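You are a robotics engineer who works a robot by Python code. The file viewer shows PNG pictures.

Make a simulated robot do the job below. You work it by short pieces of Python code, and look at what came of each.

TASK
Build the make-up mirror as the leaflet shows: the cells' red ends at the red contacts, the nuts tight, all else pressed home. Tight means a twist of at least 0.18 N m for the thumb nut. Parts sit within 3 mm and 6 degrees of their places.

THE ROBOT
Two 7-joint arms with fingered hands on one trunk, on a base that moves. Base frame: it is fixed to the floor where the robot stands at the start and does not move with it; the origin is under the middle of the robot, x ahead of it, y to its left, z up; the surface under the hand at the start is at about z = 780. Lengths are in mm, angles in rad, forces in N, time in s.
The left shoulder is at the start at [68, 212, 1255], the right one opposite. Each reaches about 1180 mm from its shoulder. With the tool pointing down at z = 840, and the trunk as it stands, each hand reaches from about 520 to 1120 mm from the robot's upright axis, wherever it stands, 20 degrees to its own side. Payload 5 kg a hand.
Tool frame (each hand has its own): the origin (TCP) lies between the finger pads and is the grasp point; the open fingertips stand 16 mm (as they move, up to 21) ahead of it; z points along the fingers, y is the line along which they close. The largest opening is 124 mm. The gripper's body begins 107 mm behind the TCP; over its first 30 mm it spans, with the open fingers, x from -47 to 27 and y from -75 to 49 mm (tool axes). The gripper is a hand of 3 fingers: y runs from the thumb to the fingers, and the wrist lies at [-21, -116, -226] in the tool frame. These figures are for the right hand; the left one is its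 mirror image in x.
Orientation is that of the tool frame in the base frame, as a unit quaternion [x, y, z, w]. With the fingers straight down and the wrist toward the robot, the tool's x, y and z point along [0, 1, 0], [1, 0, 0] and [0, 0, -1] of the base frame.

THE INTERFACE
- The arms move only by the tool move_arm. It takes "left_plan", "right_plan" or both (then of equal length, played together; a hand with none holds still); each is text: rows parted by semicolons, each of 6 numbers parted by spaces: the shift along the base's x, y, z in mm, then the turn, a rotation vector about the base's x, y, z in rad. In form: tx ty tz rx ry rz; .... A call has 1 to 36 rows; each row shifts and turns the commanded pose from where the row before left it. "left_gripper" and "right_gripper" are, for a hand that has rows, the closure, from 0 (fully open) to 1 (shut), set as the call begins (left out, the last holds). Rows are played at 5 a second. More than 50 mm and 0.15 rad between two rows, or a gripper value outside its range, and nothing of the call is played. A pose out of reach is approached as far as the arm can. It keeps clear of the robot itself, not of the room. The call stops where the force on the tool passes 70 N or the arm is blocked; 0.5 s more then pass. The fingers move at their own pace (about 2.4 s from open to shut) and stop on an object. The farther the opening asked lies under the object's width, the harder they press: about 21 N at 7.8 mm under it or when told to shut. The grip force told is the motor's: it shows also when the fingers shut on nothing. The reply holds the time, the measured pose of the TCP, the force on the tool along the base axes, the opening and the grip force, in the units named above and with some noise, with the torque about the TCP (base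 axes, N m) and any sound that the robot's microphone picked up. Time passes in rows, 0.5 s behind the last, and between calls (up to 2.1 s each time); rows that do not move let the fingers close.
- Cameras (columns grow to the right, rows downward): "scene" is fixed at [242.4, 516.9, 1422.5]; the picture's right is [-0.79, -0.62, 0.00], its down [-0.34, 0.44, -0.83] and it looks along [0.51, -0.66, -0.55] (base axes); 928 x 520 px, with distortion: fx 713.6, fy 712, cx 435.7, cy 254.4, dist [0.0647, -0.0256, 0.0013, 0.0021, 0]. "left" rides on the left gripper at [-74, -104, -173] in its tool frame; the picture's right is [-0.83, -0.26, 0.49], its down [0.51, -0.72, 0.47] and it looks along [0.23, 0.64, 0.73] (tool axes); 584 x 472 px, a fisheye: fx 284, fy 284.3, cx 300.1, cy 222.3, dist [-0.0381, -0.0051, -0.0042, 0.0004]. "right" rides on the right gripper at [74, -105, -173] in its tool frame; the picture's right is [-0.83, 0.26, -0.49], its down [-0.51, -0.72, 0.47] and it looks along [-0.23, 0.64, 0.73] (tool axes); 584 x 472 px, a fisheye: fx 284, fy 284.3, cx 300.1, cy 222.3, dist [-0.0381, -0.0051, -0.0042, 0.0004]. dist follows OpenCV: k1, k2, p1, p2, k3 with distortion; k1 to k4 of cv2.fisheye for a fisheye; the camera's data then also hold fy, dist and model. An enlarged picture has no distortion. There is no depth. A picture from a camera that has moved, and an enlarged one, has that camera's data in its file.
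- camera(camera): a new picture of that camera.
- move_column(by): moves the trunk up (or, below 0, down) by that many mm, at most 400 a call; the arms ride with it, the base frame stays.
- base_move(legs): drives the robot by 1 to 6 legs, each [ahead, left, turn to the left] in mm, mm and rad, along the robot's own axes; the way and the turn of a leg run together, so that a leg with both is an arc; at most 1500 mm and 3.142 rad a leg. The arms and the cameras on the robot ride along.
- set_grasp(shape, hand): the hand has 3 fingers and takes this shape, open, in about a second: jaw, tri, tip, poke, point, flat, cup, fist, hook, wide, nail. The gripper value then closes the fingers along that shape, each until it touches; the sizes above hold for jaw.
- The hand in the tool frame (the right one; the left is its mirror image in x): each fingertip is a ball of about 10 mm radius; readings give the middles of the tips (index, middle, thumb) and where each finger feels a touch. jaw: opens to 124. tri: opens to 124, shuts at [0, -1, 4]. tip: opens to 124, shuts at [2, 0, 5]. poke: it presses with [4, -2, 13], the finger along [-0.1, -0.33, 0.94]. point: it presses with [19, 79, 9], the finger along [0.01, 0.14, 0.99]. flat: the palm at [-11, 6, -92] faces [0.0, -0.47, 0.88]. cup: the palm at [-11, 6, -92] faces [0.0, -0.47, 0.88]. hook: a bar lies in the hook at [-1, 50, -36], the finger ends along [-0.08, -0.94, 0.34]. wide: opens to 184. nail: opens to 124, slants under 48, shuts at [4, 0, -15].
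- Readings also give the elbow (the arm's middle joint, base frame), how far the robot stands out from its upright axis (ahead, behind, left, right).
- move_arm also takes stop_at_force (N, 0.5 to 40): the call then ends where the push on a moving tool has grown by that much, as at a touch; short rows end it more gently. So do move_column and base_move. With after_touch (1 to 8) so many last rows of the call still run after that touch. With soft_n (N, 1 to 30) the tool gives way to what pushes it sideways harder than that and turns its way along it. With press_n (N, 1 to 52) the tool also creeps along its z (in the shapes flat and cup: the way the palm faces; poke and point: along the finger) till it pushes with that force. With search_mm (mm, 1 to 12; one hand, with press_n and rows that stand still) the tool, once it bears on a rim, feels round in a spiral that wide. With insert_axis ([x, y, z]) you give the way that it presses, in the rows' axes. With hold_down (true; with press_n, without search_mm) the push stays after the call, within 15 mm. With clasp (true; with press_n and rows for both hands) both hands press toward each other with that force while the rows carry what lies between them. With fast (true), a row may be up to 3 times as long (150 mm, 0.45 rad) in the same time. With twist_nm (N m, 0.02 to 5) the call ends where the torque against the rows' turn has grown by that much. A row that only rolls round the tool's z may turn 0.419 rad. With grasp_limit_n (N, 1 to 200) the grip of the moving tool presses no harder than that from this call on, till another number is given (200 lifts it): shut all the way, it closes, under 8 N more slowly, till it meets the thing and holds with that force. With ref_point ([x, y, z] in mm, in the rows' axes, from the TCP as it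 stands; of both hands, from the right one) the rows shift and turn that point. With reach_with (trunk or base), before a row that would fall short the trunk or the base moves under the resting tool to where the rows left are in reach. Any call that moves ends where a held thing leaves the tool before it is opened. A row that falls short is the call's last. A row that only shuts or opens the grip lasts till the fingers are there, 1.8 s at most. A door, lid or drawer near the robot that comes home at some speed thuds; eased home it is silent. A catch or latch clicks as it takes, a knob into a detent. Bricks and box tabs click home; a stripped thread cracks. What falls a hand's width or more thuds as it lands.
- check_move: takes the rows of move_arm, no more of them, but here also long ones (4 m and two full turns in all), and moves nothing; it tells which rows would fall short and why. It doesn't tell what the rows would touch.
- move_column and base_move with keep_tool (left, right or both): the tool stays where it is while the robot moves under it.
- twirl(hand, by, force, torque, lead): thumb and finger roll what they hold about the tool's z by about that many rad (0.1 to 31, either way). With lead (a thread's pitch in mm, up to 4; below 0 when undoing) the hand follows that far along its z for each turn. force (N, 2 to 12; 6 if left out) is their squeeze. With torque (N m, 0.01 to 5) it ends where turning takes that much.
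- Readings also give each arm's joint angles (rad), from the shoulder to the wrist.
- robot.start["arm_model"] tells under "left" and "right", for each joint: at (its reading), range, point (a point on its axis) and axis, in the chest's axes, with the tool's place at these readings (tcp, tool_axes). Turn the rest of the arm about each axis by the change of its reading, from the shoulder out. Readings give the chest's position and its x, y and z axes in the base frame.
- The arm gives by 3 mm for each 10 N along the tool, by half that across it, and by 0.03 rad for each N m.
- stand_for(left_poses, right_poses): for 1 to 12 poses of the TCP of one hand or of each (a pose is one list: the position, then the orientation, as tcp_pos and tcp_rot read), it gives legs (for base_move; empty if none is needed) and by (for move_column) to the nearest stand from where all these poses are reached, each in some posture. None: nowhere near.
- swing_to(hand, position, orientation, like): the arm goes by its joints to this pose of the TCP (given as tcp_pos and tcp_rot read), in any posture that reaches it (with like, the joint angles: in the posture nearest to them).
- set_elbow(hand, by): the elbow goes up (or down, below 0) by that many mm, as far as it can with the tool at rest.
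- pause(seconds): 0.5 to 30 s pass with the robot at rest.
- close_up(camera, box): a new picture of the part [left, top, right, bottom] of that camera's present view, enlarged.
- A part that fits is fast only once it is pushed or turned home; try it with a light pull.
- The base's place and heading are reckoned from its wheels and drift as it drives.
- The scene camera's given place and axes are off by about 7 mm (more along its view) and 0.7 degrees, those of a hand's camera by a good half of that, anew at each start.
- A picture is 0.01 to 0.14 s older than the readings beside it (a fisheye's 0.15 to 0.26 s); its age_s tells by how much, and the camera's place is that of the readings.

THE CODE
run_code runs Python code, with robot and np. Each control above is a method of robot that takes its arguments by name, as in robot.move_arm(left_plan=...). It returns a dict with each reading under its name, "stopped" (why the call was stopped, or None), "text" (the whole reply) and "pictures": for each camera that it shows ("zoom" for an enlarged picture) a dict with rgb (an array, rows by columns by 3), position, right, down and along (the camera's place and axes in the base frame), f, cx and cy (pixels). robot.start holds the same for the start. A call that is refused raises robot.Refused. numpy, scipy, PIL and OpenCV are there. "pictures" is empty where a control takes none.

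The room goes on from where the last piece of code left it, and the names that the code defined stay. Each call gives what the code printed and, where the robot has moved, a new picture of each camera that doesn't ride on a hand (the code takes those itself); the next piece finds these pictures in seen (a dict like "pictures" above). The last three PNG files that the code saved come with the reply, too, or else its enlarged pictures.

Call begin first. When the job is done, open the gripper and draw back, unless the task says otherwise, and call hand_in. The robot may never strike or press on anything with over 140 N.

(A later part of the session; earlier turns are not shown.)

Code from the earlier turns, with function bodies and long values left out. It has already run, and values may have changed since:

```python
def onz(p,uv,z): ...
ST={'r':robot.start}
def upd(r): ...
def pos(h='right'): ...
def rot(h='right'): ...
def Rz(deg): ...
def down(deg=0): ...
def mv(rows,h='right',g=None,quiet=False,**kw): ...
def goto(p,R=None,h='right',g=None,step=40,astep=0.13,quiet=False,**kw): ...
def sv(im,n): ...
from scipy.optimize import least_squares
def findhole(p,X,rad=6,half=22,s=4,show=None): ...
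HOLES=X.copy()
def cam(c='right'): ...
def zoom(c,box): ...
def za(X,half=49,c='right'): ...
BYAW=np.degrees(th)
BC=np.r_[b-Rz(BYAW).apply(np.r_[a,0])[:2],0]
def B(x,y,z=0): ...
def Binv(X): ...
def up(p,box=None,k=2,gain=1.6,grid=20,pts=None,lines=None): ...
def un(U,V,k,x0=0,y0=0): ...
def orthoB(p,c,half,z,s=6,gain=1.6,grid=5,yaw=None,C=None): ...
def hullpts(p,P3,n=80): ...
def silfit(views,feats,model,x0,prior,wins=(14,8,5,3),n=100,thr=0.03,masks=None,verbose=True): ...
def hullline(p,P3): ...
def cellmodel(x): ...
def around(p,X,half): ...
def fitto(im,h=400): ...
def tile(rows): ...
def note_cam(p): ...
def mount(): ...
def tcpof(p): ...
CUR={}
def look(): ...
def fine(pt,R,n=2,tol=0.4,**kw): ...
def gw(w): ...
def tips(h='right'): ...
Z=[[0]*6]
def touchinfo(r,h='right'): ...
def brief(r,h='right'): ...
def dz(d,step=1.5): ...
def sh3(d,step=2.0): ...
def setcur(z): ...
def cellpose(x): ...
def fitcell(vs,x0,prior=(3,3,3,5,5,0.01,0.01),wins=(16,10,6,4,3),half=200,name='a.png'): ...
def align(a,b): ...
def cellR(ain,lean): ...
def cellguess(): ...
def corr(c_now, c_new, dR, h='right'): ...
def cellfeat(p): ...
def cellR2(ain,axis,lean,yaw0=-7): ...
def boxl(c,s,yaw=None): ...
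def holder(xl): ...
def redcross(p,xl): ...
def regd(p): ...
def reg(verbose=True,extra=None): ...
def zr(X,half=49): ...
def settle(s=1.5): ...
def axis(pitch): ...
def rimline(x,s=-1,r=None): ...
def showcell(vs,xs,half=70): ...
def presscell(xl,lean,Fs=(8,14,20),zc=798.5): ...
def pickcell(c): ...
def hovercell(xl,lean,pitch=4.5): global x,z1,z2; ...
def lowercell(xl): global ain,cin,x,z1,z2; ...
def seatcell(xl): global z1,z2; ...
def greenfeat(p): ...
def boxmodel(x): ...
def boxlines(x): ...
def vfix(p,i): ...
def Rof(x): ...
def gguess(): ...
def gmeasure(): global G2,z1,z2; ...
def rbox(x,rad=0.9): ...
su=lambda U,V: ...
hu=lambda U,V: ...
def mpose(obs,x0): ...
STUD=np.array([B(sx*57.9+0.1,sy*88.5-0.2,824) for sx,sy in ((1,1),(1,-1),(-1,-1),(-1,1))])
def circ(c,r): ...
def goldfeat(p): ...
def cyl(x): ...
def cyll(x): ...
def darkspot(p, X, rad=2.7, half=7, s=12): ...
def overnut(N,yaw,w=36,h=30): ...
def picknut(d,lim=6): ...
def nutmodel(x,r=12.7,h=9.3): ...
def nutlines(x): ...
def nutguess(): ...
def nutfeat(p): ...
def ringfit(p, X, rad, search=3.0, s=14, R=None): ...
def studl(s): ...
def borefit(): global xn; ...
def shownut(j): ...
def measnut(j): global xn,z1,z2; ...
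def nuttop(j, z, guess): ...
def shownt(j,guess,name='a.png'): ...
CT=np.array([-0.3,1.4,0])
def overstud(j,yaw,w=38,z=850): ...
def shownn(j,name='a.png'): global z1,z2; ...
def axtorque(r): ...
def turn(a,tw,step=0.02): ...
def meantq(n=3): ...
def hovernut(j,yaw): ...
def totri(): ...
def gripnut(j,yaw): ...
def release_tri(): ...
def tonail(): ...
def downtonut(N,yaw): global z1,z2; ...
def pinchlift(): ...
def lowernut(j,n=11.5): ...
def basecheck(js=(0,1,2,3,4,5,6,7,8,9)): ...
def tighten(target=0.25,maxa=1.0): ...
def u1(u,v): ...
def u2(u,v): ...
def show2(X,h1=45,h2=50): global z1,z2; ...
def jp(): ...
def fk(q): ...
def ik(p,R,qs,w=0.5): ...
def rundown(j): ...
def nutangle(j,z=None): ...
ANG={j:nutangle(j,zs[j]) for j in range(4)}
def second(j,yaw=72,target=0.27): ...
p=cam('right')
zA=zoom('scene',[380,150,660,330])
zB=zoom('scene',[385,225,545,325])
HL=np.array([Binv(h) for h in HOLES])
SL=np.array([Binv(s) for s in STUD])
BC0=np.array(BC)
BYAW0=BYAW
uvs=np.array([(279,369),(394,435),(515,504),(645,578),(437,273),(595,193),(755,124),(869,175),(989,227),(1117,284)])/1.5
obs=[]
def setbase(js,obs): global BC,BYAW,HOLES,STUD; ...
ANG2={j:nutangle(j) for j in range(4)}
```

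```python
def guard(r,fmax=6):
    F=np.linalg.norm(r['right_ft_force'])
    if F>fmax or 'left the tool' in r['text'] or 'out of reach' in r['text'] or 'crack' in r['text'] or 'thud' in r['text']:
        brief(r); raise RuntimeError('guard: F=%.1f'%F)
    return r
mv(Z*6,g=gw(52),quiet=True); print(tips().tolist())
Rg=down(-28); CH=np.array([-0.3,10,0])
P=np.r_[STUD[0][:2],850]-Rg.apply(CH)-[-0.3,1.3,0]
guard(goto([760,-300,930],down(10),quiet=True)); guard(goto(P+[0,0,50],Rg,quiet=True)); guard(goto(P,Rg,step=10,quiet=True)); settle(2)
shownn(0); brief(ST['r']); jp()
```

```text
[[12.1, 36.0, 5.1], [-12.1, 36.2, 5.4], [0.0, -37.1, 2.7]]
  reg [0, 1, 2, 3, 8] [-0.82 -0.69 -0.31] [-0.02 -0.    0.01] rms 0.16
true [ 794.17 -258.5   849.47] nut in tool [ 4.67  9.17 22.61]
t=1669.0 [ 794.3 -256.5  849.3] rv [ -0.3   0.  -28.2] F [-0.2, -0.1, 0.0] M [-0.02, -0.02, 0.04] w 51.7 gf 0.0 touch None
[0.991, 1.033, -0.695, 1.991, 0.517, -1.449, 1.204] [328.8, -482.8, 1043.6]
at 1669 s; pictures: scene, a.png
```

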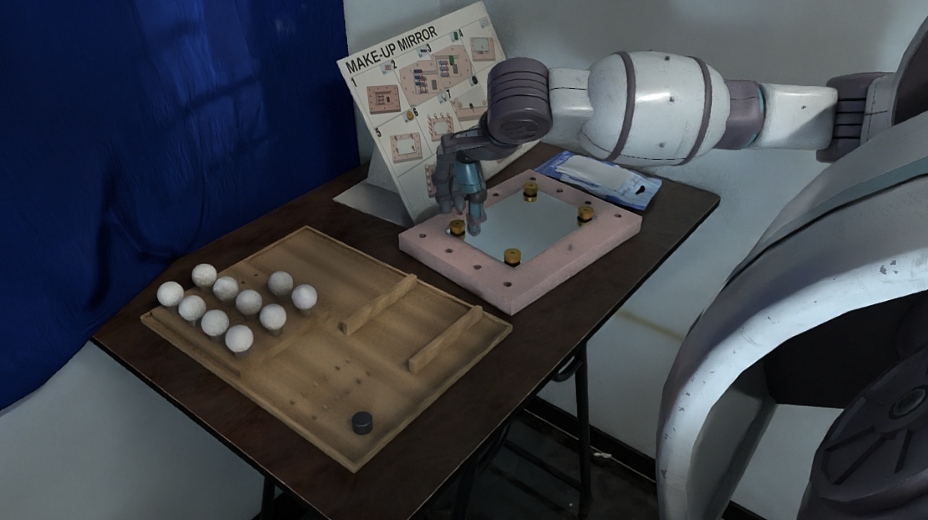

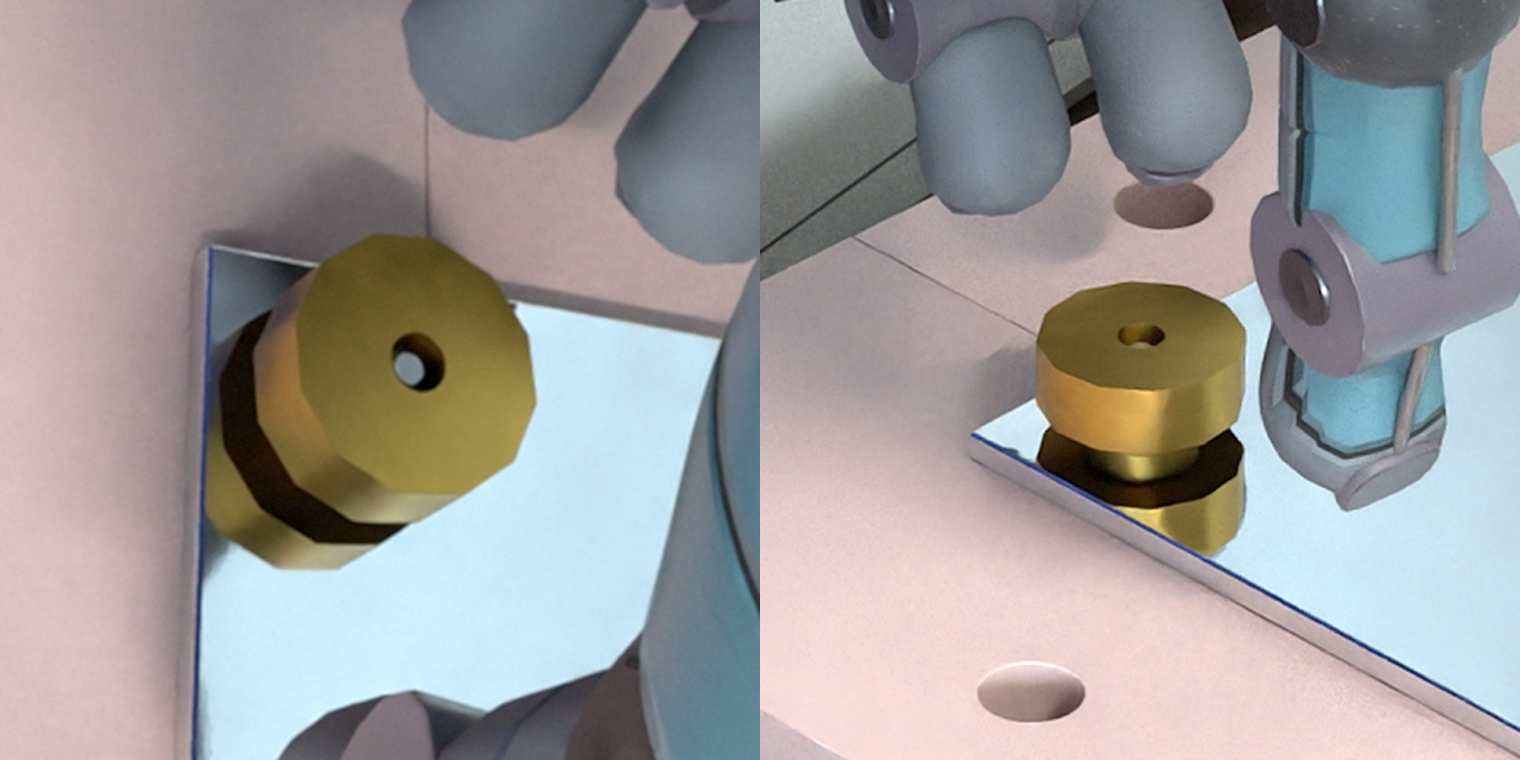

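```python
def safedown(dist,step=2.0,f=2.5):
    # short calls, each checked: ends at a touch or a force
    done=0
    while done<dist-1e-6:
        s=min(step,dist-done); r=mv(dz(-s,0.7),stop_at_force=f,quiet=True); done+=s
        if r['stopped'] or r.get('right_touch') and ST['r']['right_grip_force']<1 or r['right_ft_force'][2]>f+0.8: brief(r); return True
    brief(r); return False
guard(mv(sh3(CUR['R'].apply([4.5,0,0])*[1,1,0]+[0,0,-10],2.5)+Z*2,quiet=True))
hit=safedown(8.0)
if hit: mv(dz(0.8,0.4)+Z*2)
settle(1); guard(ST['r']); shownn(0)
def findbase(guess):
    z=zoom('scene',[380,150,660,330]); js=[]; ob=[]
    for j in range(10):
        X=Rz(guess[2]).apply(HL[j])+[guess[0],guess[1],0]; Xn,rad,rs_,sc=findhole(z,X,rad=6.0,half=17)
        if rs_<0.25 and sc>0.75 and 5.5<rad<6.6: js.append(j); ob.append(Xn)
    print('holes',js)
    if len(js)>=3: setbase(js,ob)
    return z
```

```text
t=1674.2 [ 796.8 -251.3  830.2] rv [ -0.4   0.1 -28.2] F [-0.6, 0.6, 0.8] M [-0.01, 0.04, 0.06] w 51.7 gf 0.0 touch None
  reg [0, 1, 2, 3, 8, 9] [-0.76 -0.18  0.95] [-0.01 -0.01 -0.01] rms 0.15
true [ 795.58 -254.06  830.73] nut in tool [-0.07 10.    3.91]
at 1675 s; pictures: scene, a.png
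```

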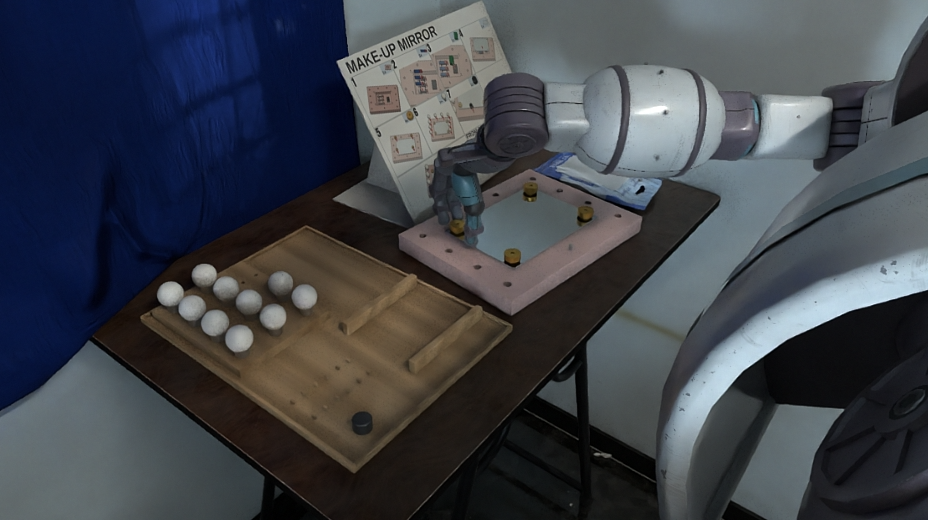

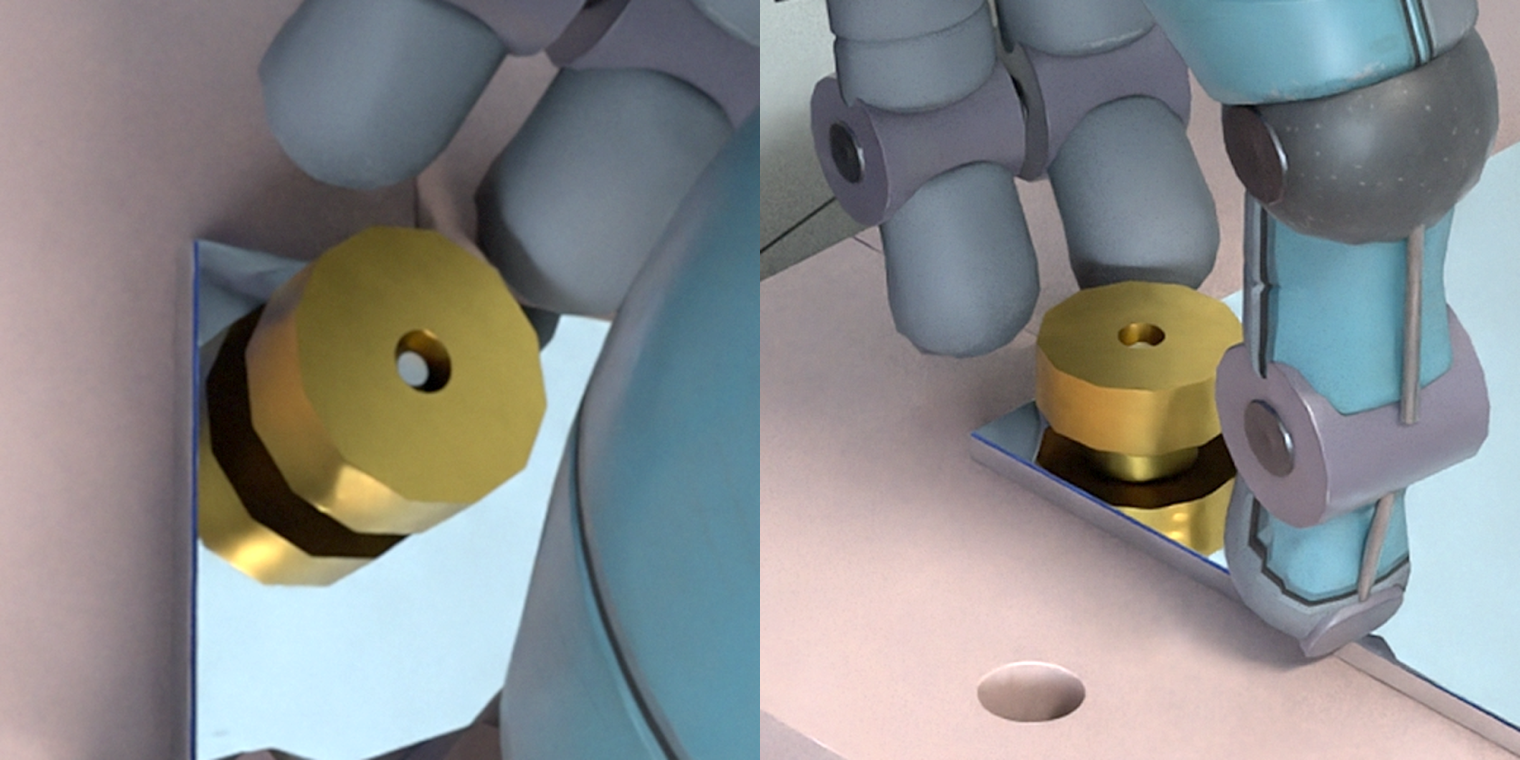

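```python
S0=Rz(BYAW0).apply(SL[0])+BC0; dv=(S0-STUD[0])*[1,1,0]; L=np.linalg.norm(dv); u=dv/L; print(dv)
mv(dz(0.7,0.7),quiet=True)
p0=pos().copy()
for k in range(5):
    r=mv(sh3(u*6,1.0)); guard(r,22)
settle(1); print(tips().tolist()); 
mvd=np.dot(pos()-p0,u)-8; f=mvd/L
z=findbase(np.r_[(BC+(BC0-BC)*f)[:2],BYAW+(BYAW0-BYAW)*f]); sv(up(z,[0,0,928,518],1.3,gain=2.2,grid=0),'a.png')
```

```text
[-39.58  25.51  -0.  ]
t=1677.2 [ 793.6 -249.   831.2] rv [ -0.4   0.1 -28.2] F [0.0, -0.3, -0.3] M [0.0, -0.03, 0.0] w 51.8 gf 0.1 touch None
t=1678.9 [ 789.1 -247.5  831.6] rv [ -0.5   0.  -28.2] F [3.3, -3.3, 0.9] M [-0.05, -0.01, -0.04] w 53.9 gf 0.1 touch [[6.1, 30.7, 4.6], [-6.6, 31.9, 5.0], None]
t=1680.6 [ 786.4 -246.4  832.3] rv [ -0.6  -0.1 -28.2] F [7.8, -4.8, -0.8] M [-0.03, -0.04, 0.02] w 52.9 gf 0.0 touch [[7.2, 30.1, 4.6], [-7.4, 32.1, 5.2], None]
t=1682.4 [ 781.2 -242.1  830.7] rv [ -0.6  -0.1 -28.2] F [8.7, -4.6, -0.3] M [0.02, -0.05, 0.04] w 52.7 gf 0.0 touch [[6.6, 30.3, 5.0], [-6.9, 30.2, 5.6], None]
t=1684.0 [ 776.  -240.   831.5] rv [ -0.6  -0.1 -28.2] F [8.4, -4.9, -0.3] M [-0.03, -0.05, 0.06] w 52.3 gf 0.0 touch [[6.9, 30.9, 4.5], [-7.8, 29.8, 4.2], None]
[[11.6, 36.0, 5.4], [-13.1, 36.2, 5.7], [0.0, -37.1, 2.7]]
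holes [0, 1, 2, 3, 5, 6, 7, 8]
base [ 725.29 -331.71    0.  ] -6.2673395420150975 moved [ 20.3 -11.2] -5.1 res 0.45
at 1685 s; pictures: scene, a.png
```

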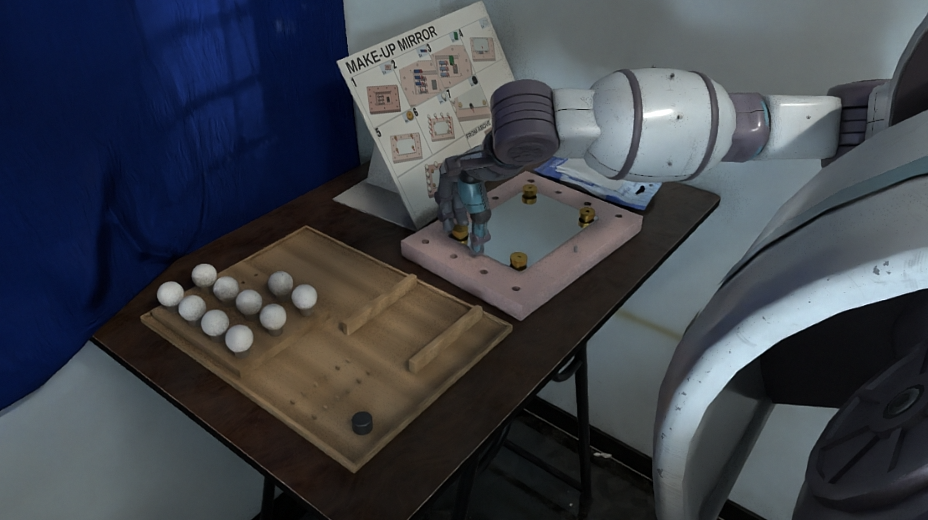

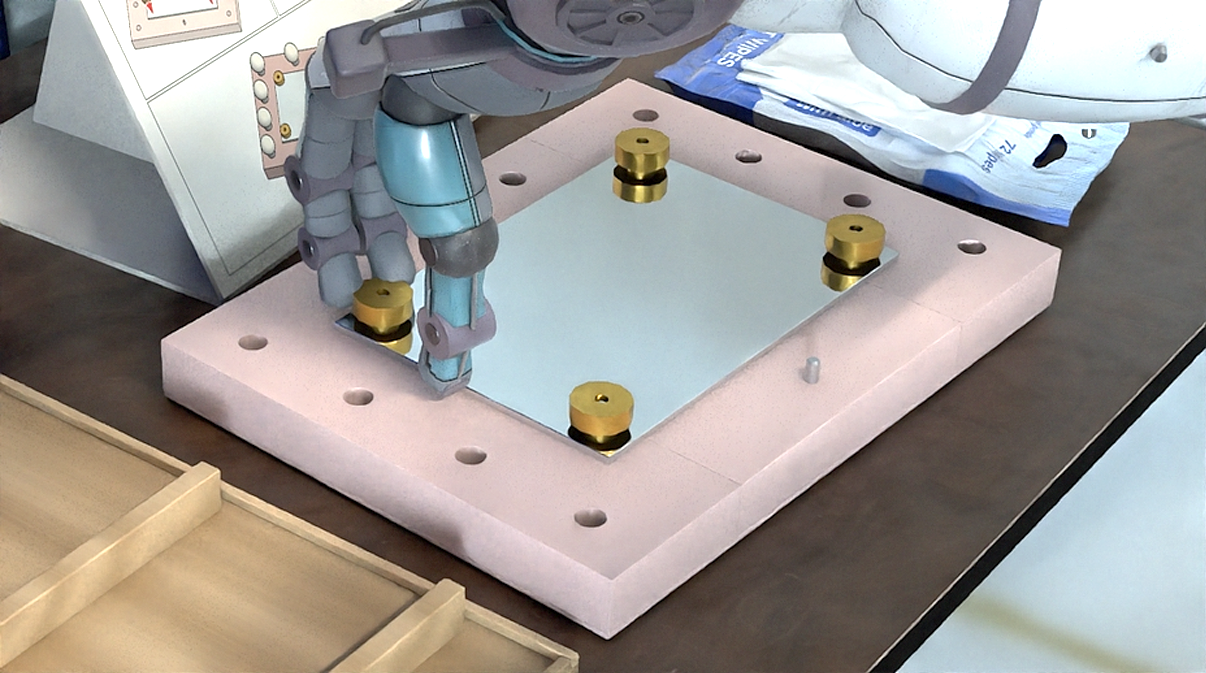

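```python
dv=(S0-STUD[0])*[1,1,0]; L=np.linalg.norm(dv); u=dv/L; print(dv)
for k in range(5):
    r=mv([[*(u*(L-2)/30),0,0,0.002]]*6); guard(r,22)
mv(sh3(-u*9,1.5)+Z*2); guard(ST['r']); mv(dz(10,2.5)+dz(60,10),quiet=True); goto(pos()+[0,0,10],down(50),quiet=True); settle(1.5)
z=findbase(np.r_[BC0[:2]+[3,-2],BYAW0+0.7]); sv(up(z,[0,0,928,518],1.3,gain=2.2,grid=0),'a.png')
```

```text
[-27.85  16.87  -0.  ]
t=1686.5 [ 770.9 -236.3  832. ] rv [ -0.7  -0.3 -27.7] F [9.0, -3.8, -0.8] M [0.02, 0.01, 0.03] w 52.2 gf 0.0 touch [[6.9, 31.0, 6.0], [-8.0, 30.3, 5.1], None]
t=1688.2 [ 765.4 -232.   830.7] rv [ -0.3  -0.2 -27.1] F [7.9, -6.2, 1.0] M [-0.04, -0.04, -0.05] w 52.5 gf 0.1 touch [[6.1, 31.0, 5.6], [-7.9, 30.1, 4.4], None]
t=1689.7 [ 759.6 -230.   831.7] rv [ -0.7   0.  -26.2] F [8.8, -4.3, 0.3] M [-0.04, -0.06, 0.02] w 52.2 gf 0.2 touch [[6.9, 30.7, 5.3], [-7.4, 29.7, 5.0], None]
t=1691.1 [ 755.7 -227.6  831.3] rv [ -0.7  -0.1 -25.7] F [8.5, -5.2, -0.2] M [-0.03, -0.08, -0.02] w 52.3 gf 0.1 touch [[6.8, 31.1, 4.9], [-8.4, 30.0, 4.9], None]
t=1692.8 [ 748.2 -223.4  832. ] rv [ -0.4  -0.4 -24.9] F [7.7, -3.7, -1.1] M [0.0, 0.0, 0.0] w 51.8 gf 0.1 touch [[7.5, 31.3, 5.5], [-7.6, 29.2, 4.9], None]
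t=1694.6 [ 753.6 -226.5  829.6] rv [ -0.3  -0.2 -24.9] F [0.8, 0.4, 0.0] M [0.03, -0.01, 0.04] w 51.7 gf 0.1 touch None
holes [0, 1, 2, 4, 6, 7, 8, 9]
base [ 707.22 -322.14    0.  ] 0.07116310747414488 moved [ 2.3 -1.6] 1.23 res 0.24
at 1701 s; pictures: scene, a.png
```

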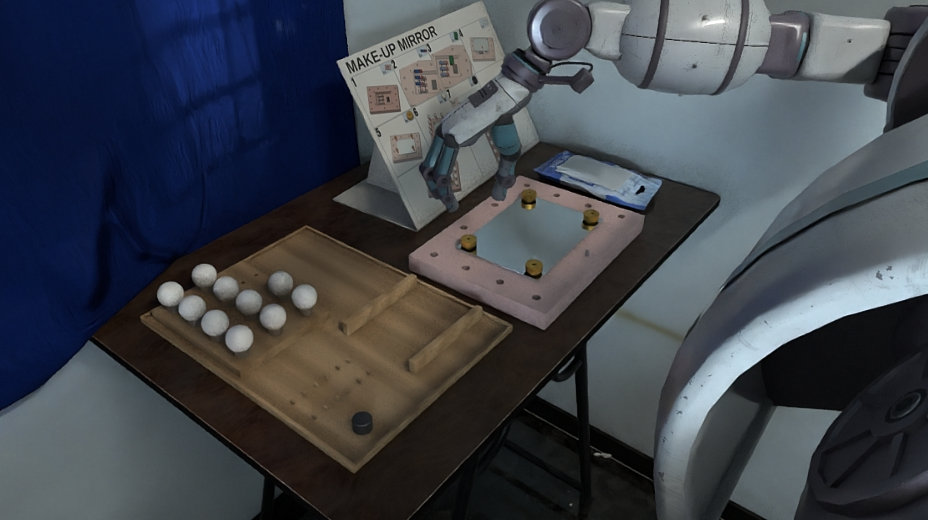

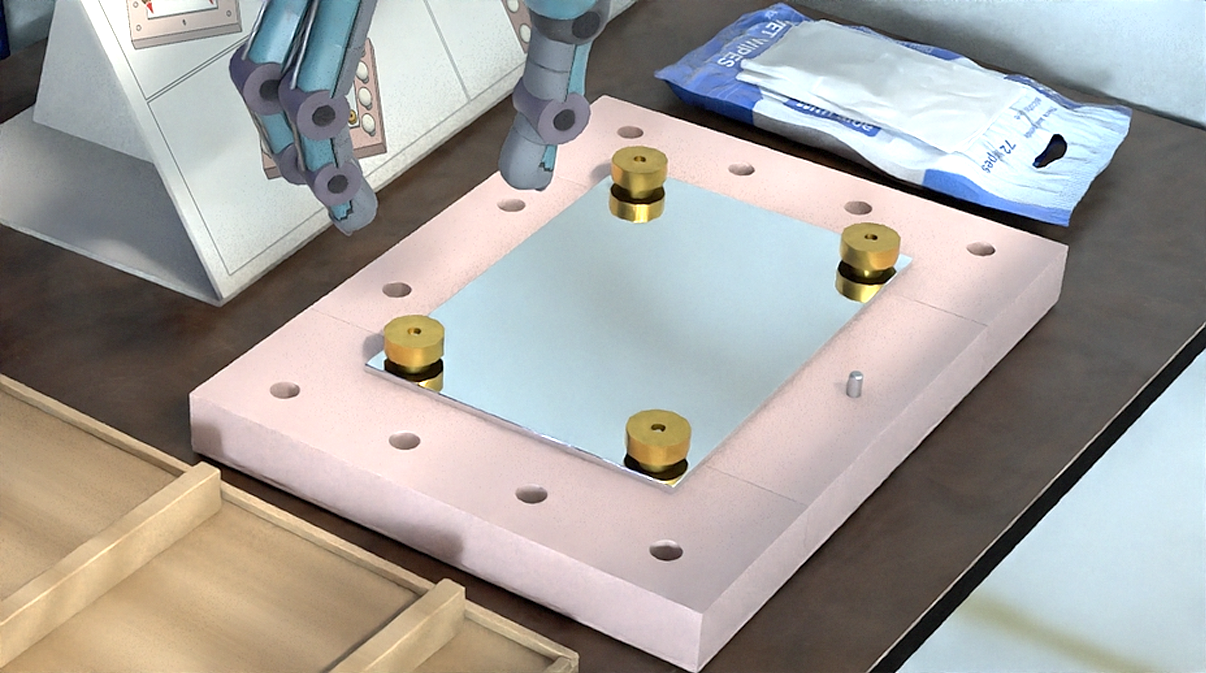

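```python
def regok(n=3):
    for k in range(n):
        import io,contextlib
        b=io.StringIO()
        with contextlib.redirect_stdout(b): p=reg()
        print(b.getvalue().strip())
        if 'too few' not in b.getvalue(): return p
    raise RuntimeError('no registration')
def gripnut(j,yaw):
    Rg=down(yaw); mv(Z*6,g=gw(44),quiet=True); mv(Z*4,g=gw(38),quiet=True)
    P=np.r_[STUD[j][:2],850]-Rg.apply(CT)-[-0.3,1.6,0]
    guard(goto(P+[0,0,30],Rg,step=20,quiet=True)); guard(goto(P,Rg,step=10,quiet=True)); settle(2)
    regok(); d=np.r_[STUD[j][:2],0]-(CUR['p']+CUR['R'].apply(CT)); d[2]=0; print('d',d,'true z',CUR['p'][2]); assert np.linalg.norm(d)<5
    guard(mv(sh3(d+[0,0,837-CUR['p'][2]],2.5)+Z*2,quiet=True),3.5)
    hit=safedown(7.0,step=1.4)
    if hit: mv(dz(0.8,0.4)+Z*2,quiet=True)
    settle(1)
    for k in range(3):
        if ST['r'].get('right_touch') or ST['r']['right_ft_force'][2]>1.5: mv(dz(0.7,0.35)+Z*2,quiet=True); settle(0.7)
    regok(); e=CUR['R'].inv().apply(np.r_[STUD[j][:2],826.8]-CUR['p']); print('nut in tool',e)
    d=CUR['R'].apply(np.r_[e[:2]-CT[:2],0]); d[2]=0
    assert np.linalg.norm(d)<3 and e[2]<7.3
    guard(mv(sh3(0.8*d,1)+Z*2,quiet=True),2.8)
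    r=guard(mv(Z*12,g=1.0,grasp_limit_n=200),7); settle(1); r=ST['r']; brief(r)
    assert 12<r['right_grip_width']<18.5 and all(t is not None for t in r['right_touch'])
    return True
def tighten(target=0.25,maxa=1.0):
    tot=0; hist=[]
    while True:
        rs=[upd(robot.pause(seconds=0.6)) for _ in range(5)]
        t=np.mean([axtorque(r) for r in rs]); F=np.mean([r['right_ft_force'] for r in rs],0); hist.append((round(float(t),3),F.round(1).tolist()))
        if t>=target or tot>maxa or np.linalg.norm(F[:2])>7.5 or rs[-1]['right_grip_width']<11: break
        a=float(np.clip((target+0.015-t)/0.45,0.06,0.15)); n=max(3,int(a/0.015)); c=rot().apply(CT+[0.3,0,5])
        s=np.clip(np.r_[F[:2]*0.15,0],-1,1)/n
        r=mv([[s[0],s[1],0,0,0,-a/n]]*n,twist_nm=0.24,ref_point=c.tolist(),quiet=True); tot+=a
        if 'heard' in r['text'] or r['stopped']: brief(r)
        if 'crack' in r['text'] or 'left the tool' in r['text']: break
    print('hist',hist,'turned %.2f'%tot); brief(ST['r'])
ANG={j:nutangle(j) for j in range(4)}; print({j:round((ANG[j]-BYAW-(ANG0-BYAW0)+15)%30-15,1) for j,ANG0 in zip(range(4),(24.6,28.1,28.0,1.0))})
gripnut(0,68); tighten(0.265,0.7); shownn(0)
```

```text
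nut 0 angle 18.1 R 12.74 [-0.21  0.37] 5.65
nut 1 angle 27.0 R 12.71 [-0.35  0.26] 5.51
nut 2 angle 28.9 R 12.75 [-0.01 -0.12] 5.46
nut 3 angle 2.8 R 12.75 [0.09 0.09] 5.19
{0: np.float64(-7.8), 1: np.float64(-2.3), 2: np.float64(-0.3), 3: np.float64(0.5)}
reg [1, 2, 3, 5] [-0.06  1.77 -0.25] [ 0.01  0.   -0.01] rms 0.10
d [-0.18 -0.01  0.  ] true z 851.2028814111309
t=1713.2 [ 765.3 -235.6  831.7] rv [-0.4  0.3 68. ] F [0.0, 0.2, 4.7] M [-0.13, 0.13, -0.01] w 37.4 gf 0.0 touch None
reg [1, 2, 3, 5] [-0.17  0.83 -0.66] [-0.   -0.01  0.04] rms 0.12
nut in tool [-0.44  1.79  5.15]
t=1721.0 [ 763.5 -236.3  831.5] rv [-0.2  0.2 68.1] F [-1.3, -1.6, 0.4] M [-0.02, 0.02, 0.02] w 9.4 gf 21.1 touch [[9.9, 9.1, 5.2], [-10.2, 12.0, 5.0], [-0.3, -7.6, 2.6]]
t=1722.0 [ 763.5 -236.3  831.5] rv [-0.2  0.2 68.1] F [-1.3, -0.9, 0.6] M [-0.05, 0.05, 0.01] w 9.4 gf 20.9 touch [[9.8, 9.3, 5.4], [-9.7, 12.3, 4.0], [-0.2, -8.3, 3.3]]
Traceback (most recent call last):
  File "code162", line 40, in <module>
    gripnut(0,68); tighten(0.265,0.7); shownn(0)
    ~~~~~~~^^^^^^
  File "code162", line 25, in gripnut
    assert 12<r['right_grip_width']<18.5 and all(t is not None for t in r['right_touch'])
           ^^^^^^^^^^^^^^^^^^^^^^^^^^^^^^^^^^^^^^^^^^^^^^^^^^^^^^^^^^^^^^^^^^^^^^^^^^^^^^
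AssertionError
at 1722 s; pictures: scene, 1481_zoom.png, 1482_zoom.png, 1483_zoom.png
```

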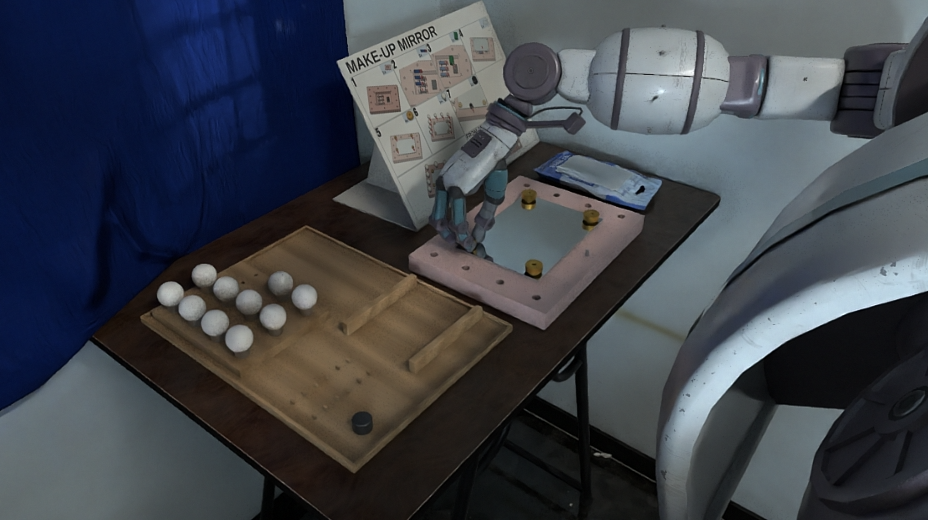

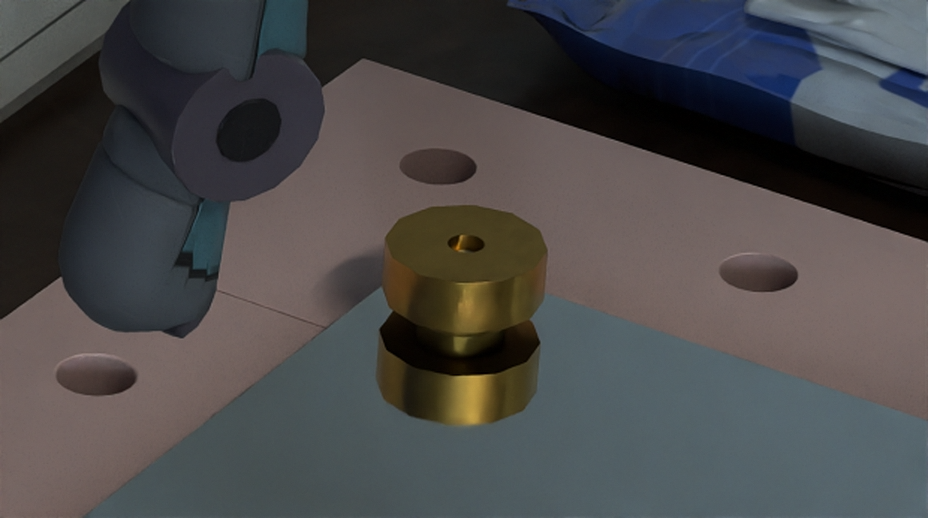

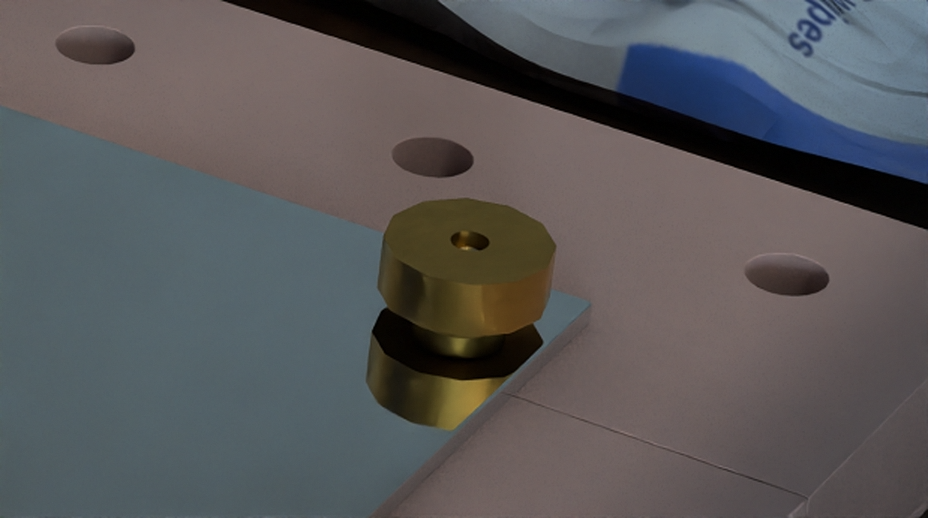

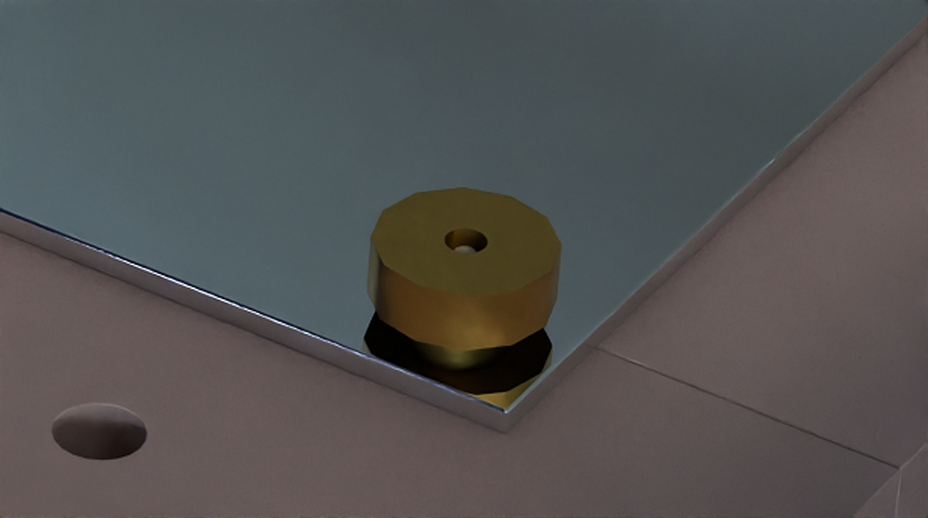

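```python
print(tips()); shownn(0); print(ST['r']['text'])
```

```text
[[ 13.   11.8   4.4]
 [-13.   15.1   3. ]
 [  0.2 -11.7   2.9]]
  reg [1, 2, 3, 5] [-0.18  0.89 -0.92] [-0.01 -0.01  0.04] rms 0.11
true [ 763.59 -235.49  831.78] nut in tool [-0.74  2.2   4.97]
clock: 1722.0
left_tcp_pos: [823.7, 646.9, 1020.4]
left_tcp_rot: [0.708, 0.706, 0.0, 0.0]
left_ft_force: [0.3, -0.8, 0.3]
left_mean force: [-0.31, 0.05, 0.11]
left_moment: [0.01, -0.03, 0.02]
left_grip_width: 123.8
left_grip_force: 0.0
left_shape: jaw
left_fingertips: [[-9.0, 71.3, 3.8], [15.9, 71.3, 4.8], [0.2, -71.4, 1.4]]
left_joint angles: [0.929, 0.998, -0.075, 1.798, 0.958, -1.468, 0.232]
left_elbow: [321.3, 741.7, 1036.3]
right_tcp_pos: [763.5, -236.3, 831.5]
right_tcp_rot: [0.19, 0.982, -0.002, 0.0]
right_ft_force: [-1.3, -0.9, 0.6]
right_mean force: [-1.44, -1.75, 0.65]
right_moment: [-0.05, 0.05, 0.01]
right_grip_width: 9.4
right_grip_force: 20.9
right_shape: tri
right_fingertips: [[13.0, 11.8, 4.4], [-13.0, 15.1, 3.0], [0.2, -11.7, 2.9]]
right_touch: [[9.8, 9.3, 5.4], [-9.7, 12.3, 4.0], [-0.2, -8.3, 3.3]]
right_joint angles: [1.051, 1.105, -0.716, 1.703, 1.663, -1.115, -0.881]
right_elbow: [325.1, -500.1, 1075.2]
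trunk travel left (down, up): [-448.0, 115.0]
robot x, y, heading: [100.8, 128.3, -0.003]
stands out: [816.0, 260.0, 701.0, 719.0]
chest position: [150.7, 128.5, 1263.1]
chest axes: [[0.8997, -0.0017, -0.4366], [0.002, 1.0, 0.0001], [0.4366, -0.001, 0.8997]]
at 1722 s; pictures: a.png
```

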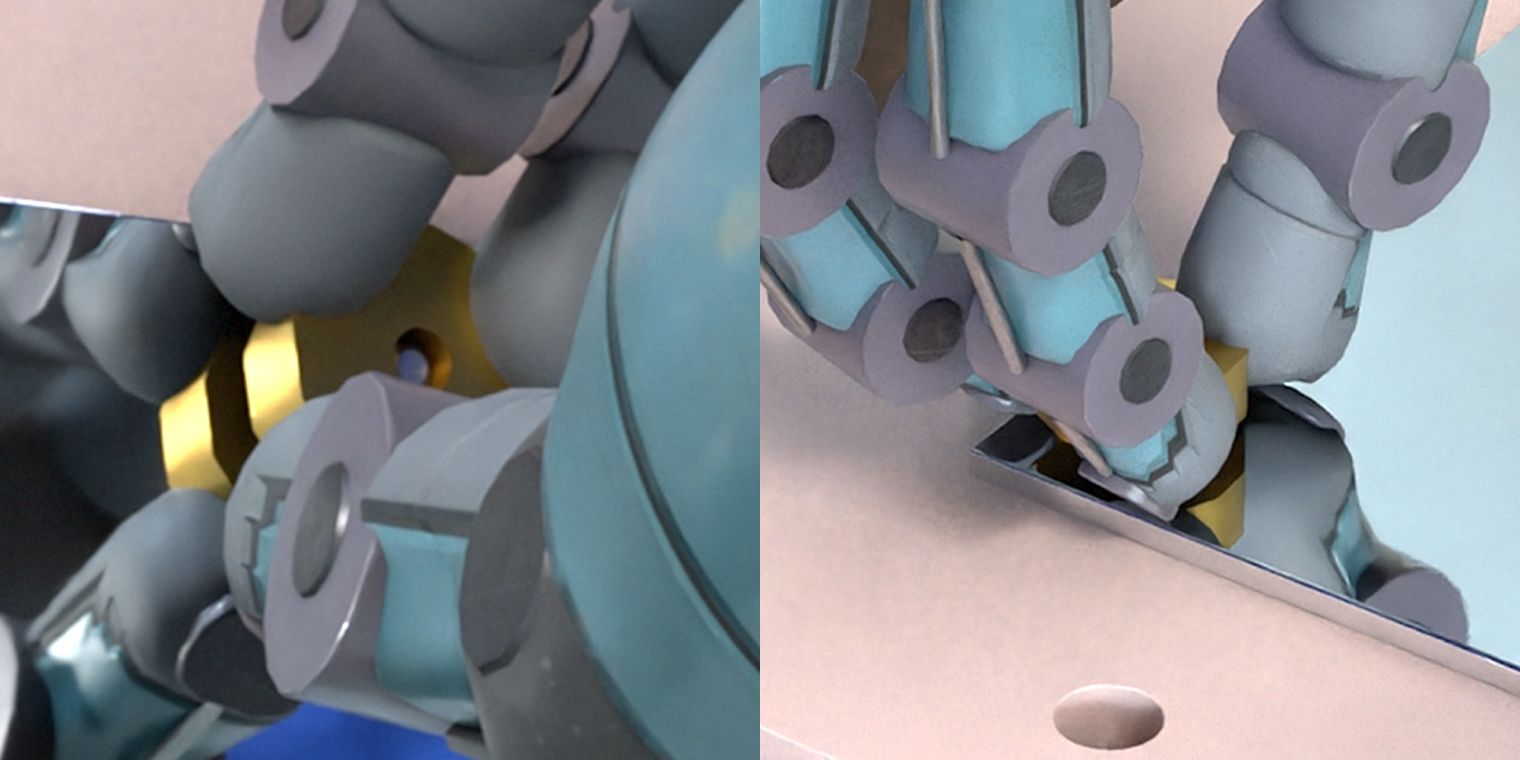

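```python
mv(Z*8,g=gw(40)); totri()
def gripnut(j,yaw,lim=200):
    Rg=down(yaw)
    P=np.r_[STUD[j][:2],850]-Rg.apply(CT)-[-0.3,1.6,0]
    guard(goto(P+[0,0,30],Rg,step=20,quiet=True)); guard(goto(P,Rg,step=10,quiet=True)); settle(2)
    regok(); d=np.r_[STUD[j][:2],0]-(CUR['p']+CUR['R'].apply(CT)); d[2]=0; print('d',d,'true z',CUR['p'][2]); assert np.linalg.norm(d)<5
    guard(mv(sh3(d+[0,0,837-CUR['p'][2]],2.5)+Z*2,quiet=True),3.5)
    hit=safedown(7.0,step=1.4)
    if hit: mv(dz(0.8,0.4)+Z*2,quiet=True)
    settle(1)
    for k in range(3):
        if ST['r'].get('right_touch') or ST['r']['right_ft_force'][2]>1.5: mv(dz(0.7,0.35)+Z*2,quiet=True); settle(0.7)
    regok(); e=CUR['R'].inv().apply(np.r_[STUD[j][:2],826.8]-CUR['p']); print('nut in tool',e)
    d=CUR['R'].apply(np.r_[e[:2]-CT[:2],0]); d[2]=0
    assert np.linalg.norm(d)<3 and e[2]<7.3
    guard(mv(sh3(0.8*d,1)+Z*2,quiet=True),2.8)
    r=guard(mv(Z*12,g=1.0,grasp_limit_n=lim),7); print(tips().tolist())
gripnut(0,68,lim=7)
for lim in (11,15):
    r=guard(mv(Z*8,g=1.0,grasp_limit_n=lim),7); print(tips().tolist())
    if r['right_grip_width']<13: break
sv(np.zeros((4,4,3),np.uint8),'a.png')
```

```text
t=1725.0 [ 763.8 -235.9  831.7] rv [-0.4  0.3 68.2] F [0.6, 0.1, 1.5] M [-0.05, 0.04, 0.03] w 38.9 gf 0.1 touch None
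[[12.3, 30.5, 5.2], [-12.9, 29.3, 5.1], [-0.3, -29.8, 4.2]]
reg [1, 2, 3, 5] [-0.1   0.87  0.25] [ 0.02  0.   -0.02] rms 0.16
d [1.09 2.07 0.  ] true z 850.5922287517254
t=1744.4 [ 764.1 -236.1  830.5] rv [-0.2  0.3 67.7] F [-0.3, -0.4, 4.6] M [-0.17, 0.12, -0.02] w 38.8 gf 0.0 touch None
reg [1, 2, 3, 5] [ 0.39  1.17 -0.28] [ 0.   -0.01  0.01] rms 0.08
nut in tool [0.08 2.15 5.32]
t=1752.2 [ 764.5 -235.7  831.8] rv [ 0.   0.  67.9] F [-0.2, -0.1, -0.5] M [0.03, 0.03, -0.03] w 10.1 gf 6.7 touch [[8.9, 9.7, 5.4], [-9.2, 13.0, 4.2], [-0.1, -8.5, 2.6]]
[[13.5, 13.1, 4.7], [-11.7, 15.8, 4.2], [0.2, -13.9, 3.1]]
t=1753.9 [ 764.6 -235.9  831.7] rv [ 0.   0.  67.9] F [-0.4, -2.0, -0.2] M [0.03, -0.01, -0.02] w 9.6 gf 11.1 touch [[9.0, 9.6, 5.1], [-9.0, 11.6, 3.5], [0.9, -7.8, 2.9]]
[[13.5, 13.1, 4.7], [-11.7, 15.8, 4.2], [-0.6, -12.5, 3.4]]
at 1754 s; pictures: scene
```

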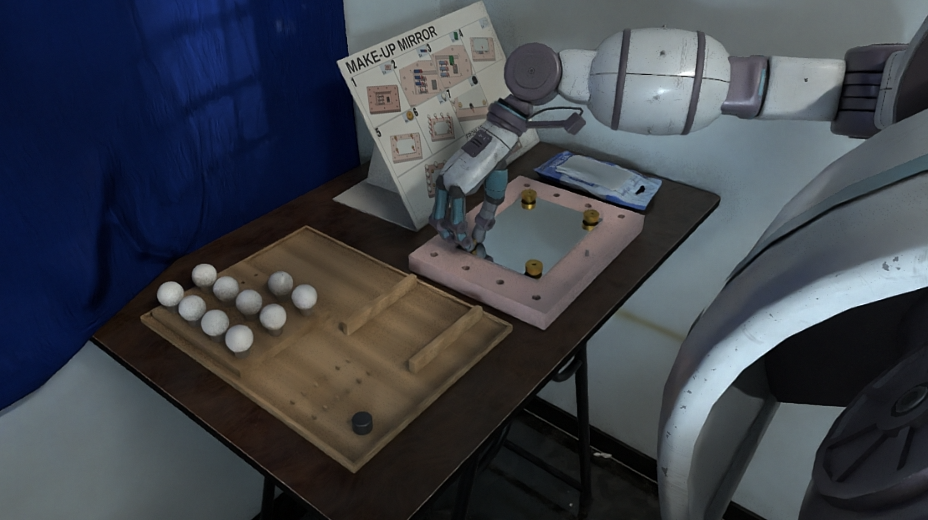

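```python
LOG=[]
_upd0=upd
def upd(r):
    for l in r['text'].split('\n'):
        if 'heard' in l: LOG.append((r['clock'],l)); print('   SOUND',r['clock'],l)
    return _upd0(r)
X=np.r_[STUD[0][:2],822]; za0=za(X,40)
for k in range(4):
    c=rot().apply(CT+[0.3,0,5]); r=mv([[0,0,0,0,0,-0.0125]]*5,twist_nm=0.2,ref_point=c.tolist(),quiet=True); guard(r,7)
    rs=[upd(robot.pause(seconds=0.6)) for _ in range(4)]; t=np.mean([axtorque(r) for r in rs]); print(round(t,3),np.mean([r['right_ft_force'] for r in rs],0).round(1),rs[-1]['right_grip_width'],rs[-1]['right_grip_force'],rs[-1].get('right_touch'))
    if t>0.24 or rs[-1]['right_grip_width']<7.5: break
za1=za(X,40); sv(tile([[fitto(up(z,[0,0,584,584],1,grid=0,gain=2.2),700) for z in (za0,za1)]]),'a.png')
```

```text
-0.005 [-2.  -5.4  6.8] 6.0 11.1 [[9.1, 8.8, 5.1], [-8.6, 11.0, 5.1], [0.3, -9.4, 3.6]]
at 1758 s; pictures: scene, a.png
```

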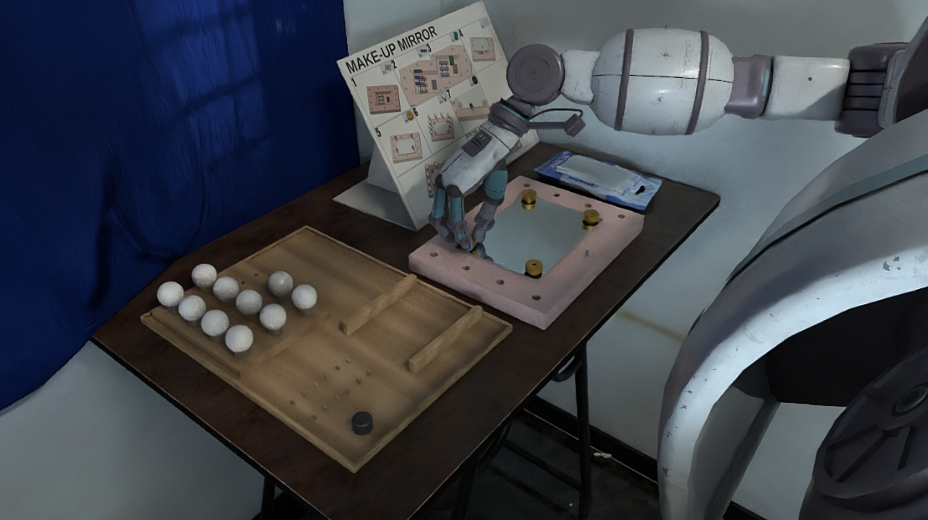

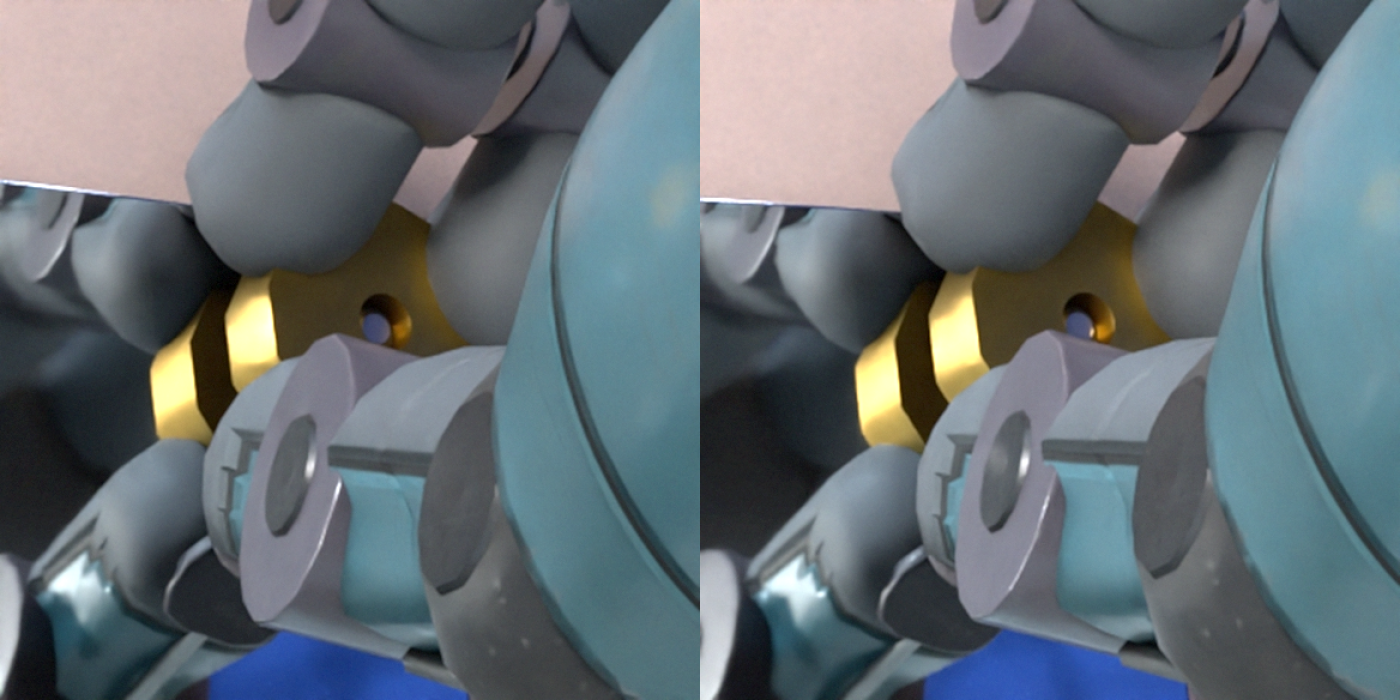

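```python
mv(Z*9,g=gw(42)); mv(dz(10,2.5)+dz(60,10),quiet=True); goto(pos()+[-20,0,10],down(50),quiet=True); settle(1.5)
z=findbase(np.r_[BC[:2],BYAW])
ANG={j:nutangle(j) for j in range(4)}; print({j:round((ANG[j]-BYAW-(ANG0-BYAW0)+15)%30-15,1) for j,ANG0 in zip(range(4),(24.6,28.1,28.0,1.0))})
zs=[za(np.r_[STUD[j][:2],820],22,'scene') for j in range(4)]
for j in range(4): print(j,nuttop(j,zs[j],826.7))
sv(tile([[fitto(up(zs[j],[270,70,660,460],1,grid=0,gain=2.6),380) for j in range(4)]]),'a.png')
```

```text
t=1760.8 [ 764.8 -234.5  831.6] rv [ 0.1  0.1 64.5] F [-0.1, 0.1, -0.2] M [-0.02, 0.0, -0.01] w 43.0 gf 0.0 touch None
holes [0, 1, 2, 4, 5, 6, 7, 8, 9]
base [ 707.17 -322.1     0.  ] 0.080395804126728 moved [ 2.2 -1.6] 1.24 res 0.42
nut 0 angle 16.8 R 12.75 [-0.18  0.33] 5.6
nut 1 angle 26.9 R 12.71 [-0.3   0.21] 5.6
nut 2 angle 0.2 R 12.75 [ 0.02 -0.11] 5.46
nut 3 angle 2.7 R 12.75 [0.14 0.07] 5.19
{0: np.float64(-9.1), 1: np.float64(-2.5), 2: np.float64(1.0), 3: np.float64(0.4)}
0 (np.float64(826.4670112414644), np.float64(0.013932892280677846), np.float64(3.3388930113907196))
1 (np.float64(826.4428374150731), np.float64(0.23454108342668187), np.float64(3.3097218956819994))
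2 (np.float64(826.7771305623621), np.float64(0.057001163956707235), np.float64(3.5601869406205005))
3 (np.float64(826.6796538053413), np.float64(0.09672631743513363), np.float64(3.4640790639834598))
at 1766 s; pictures: scene, a.png
```

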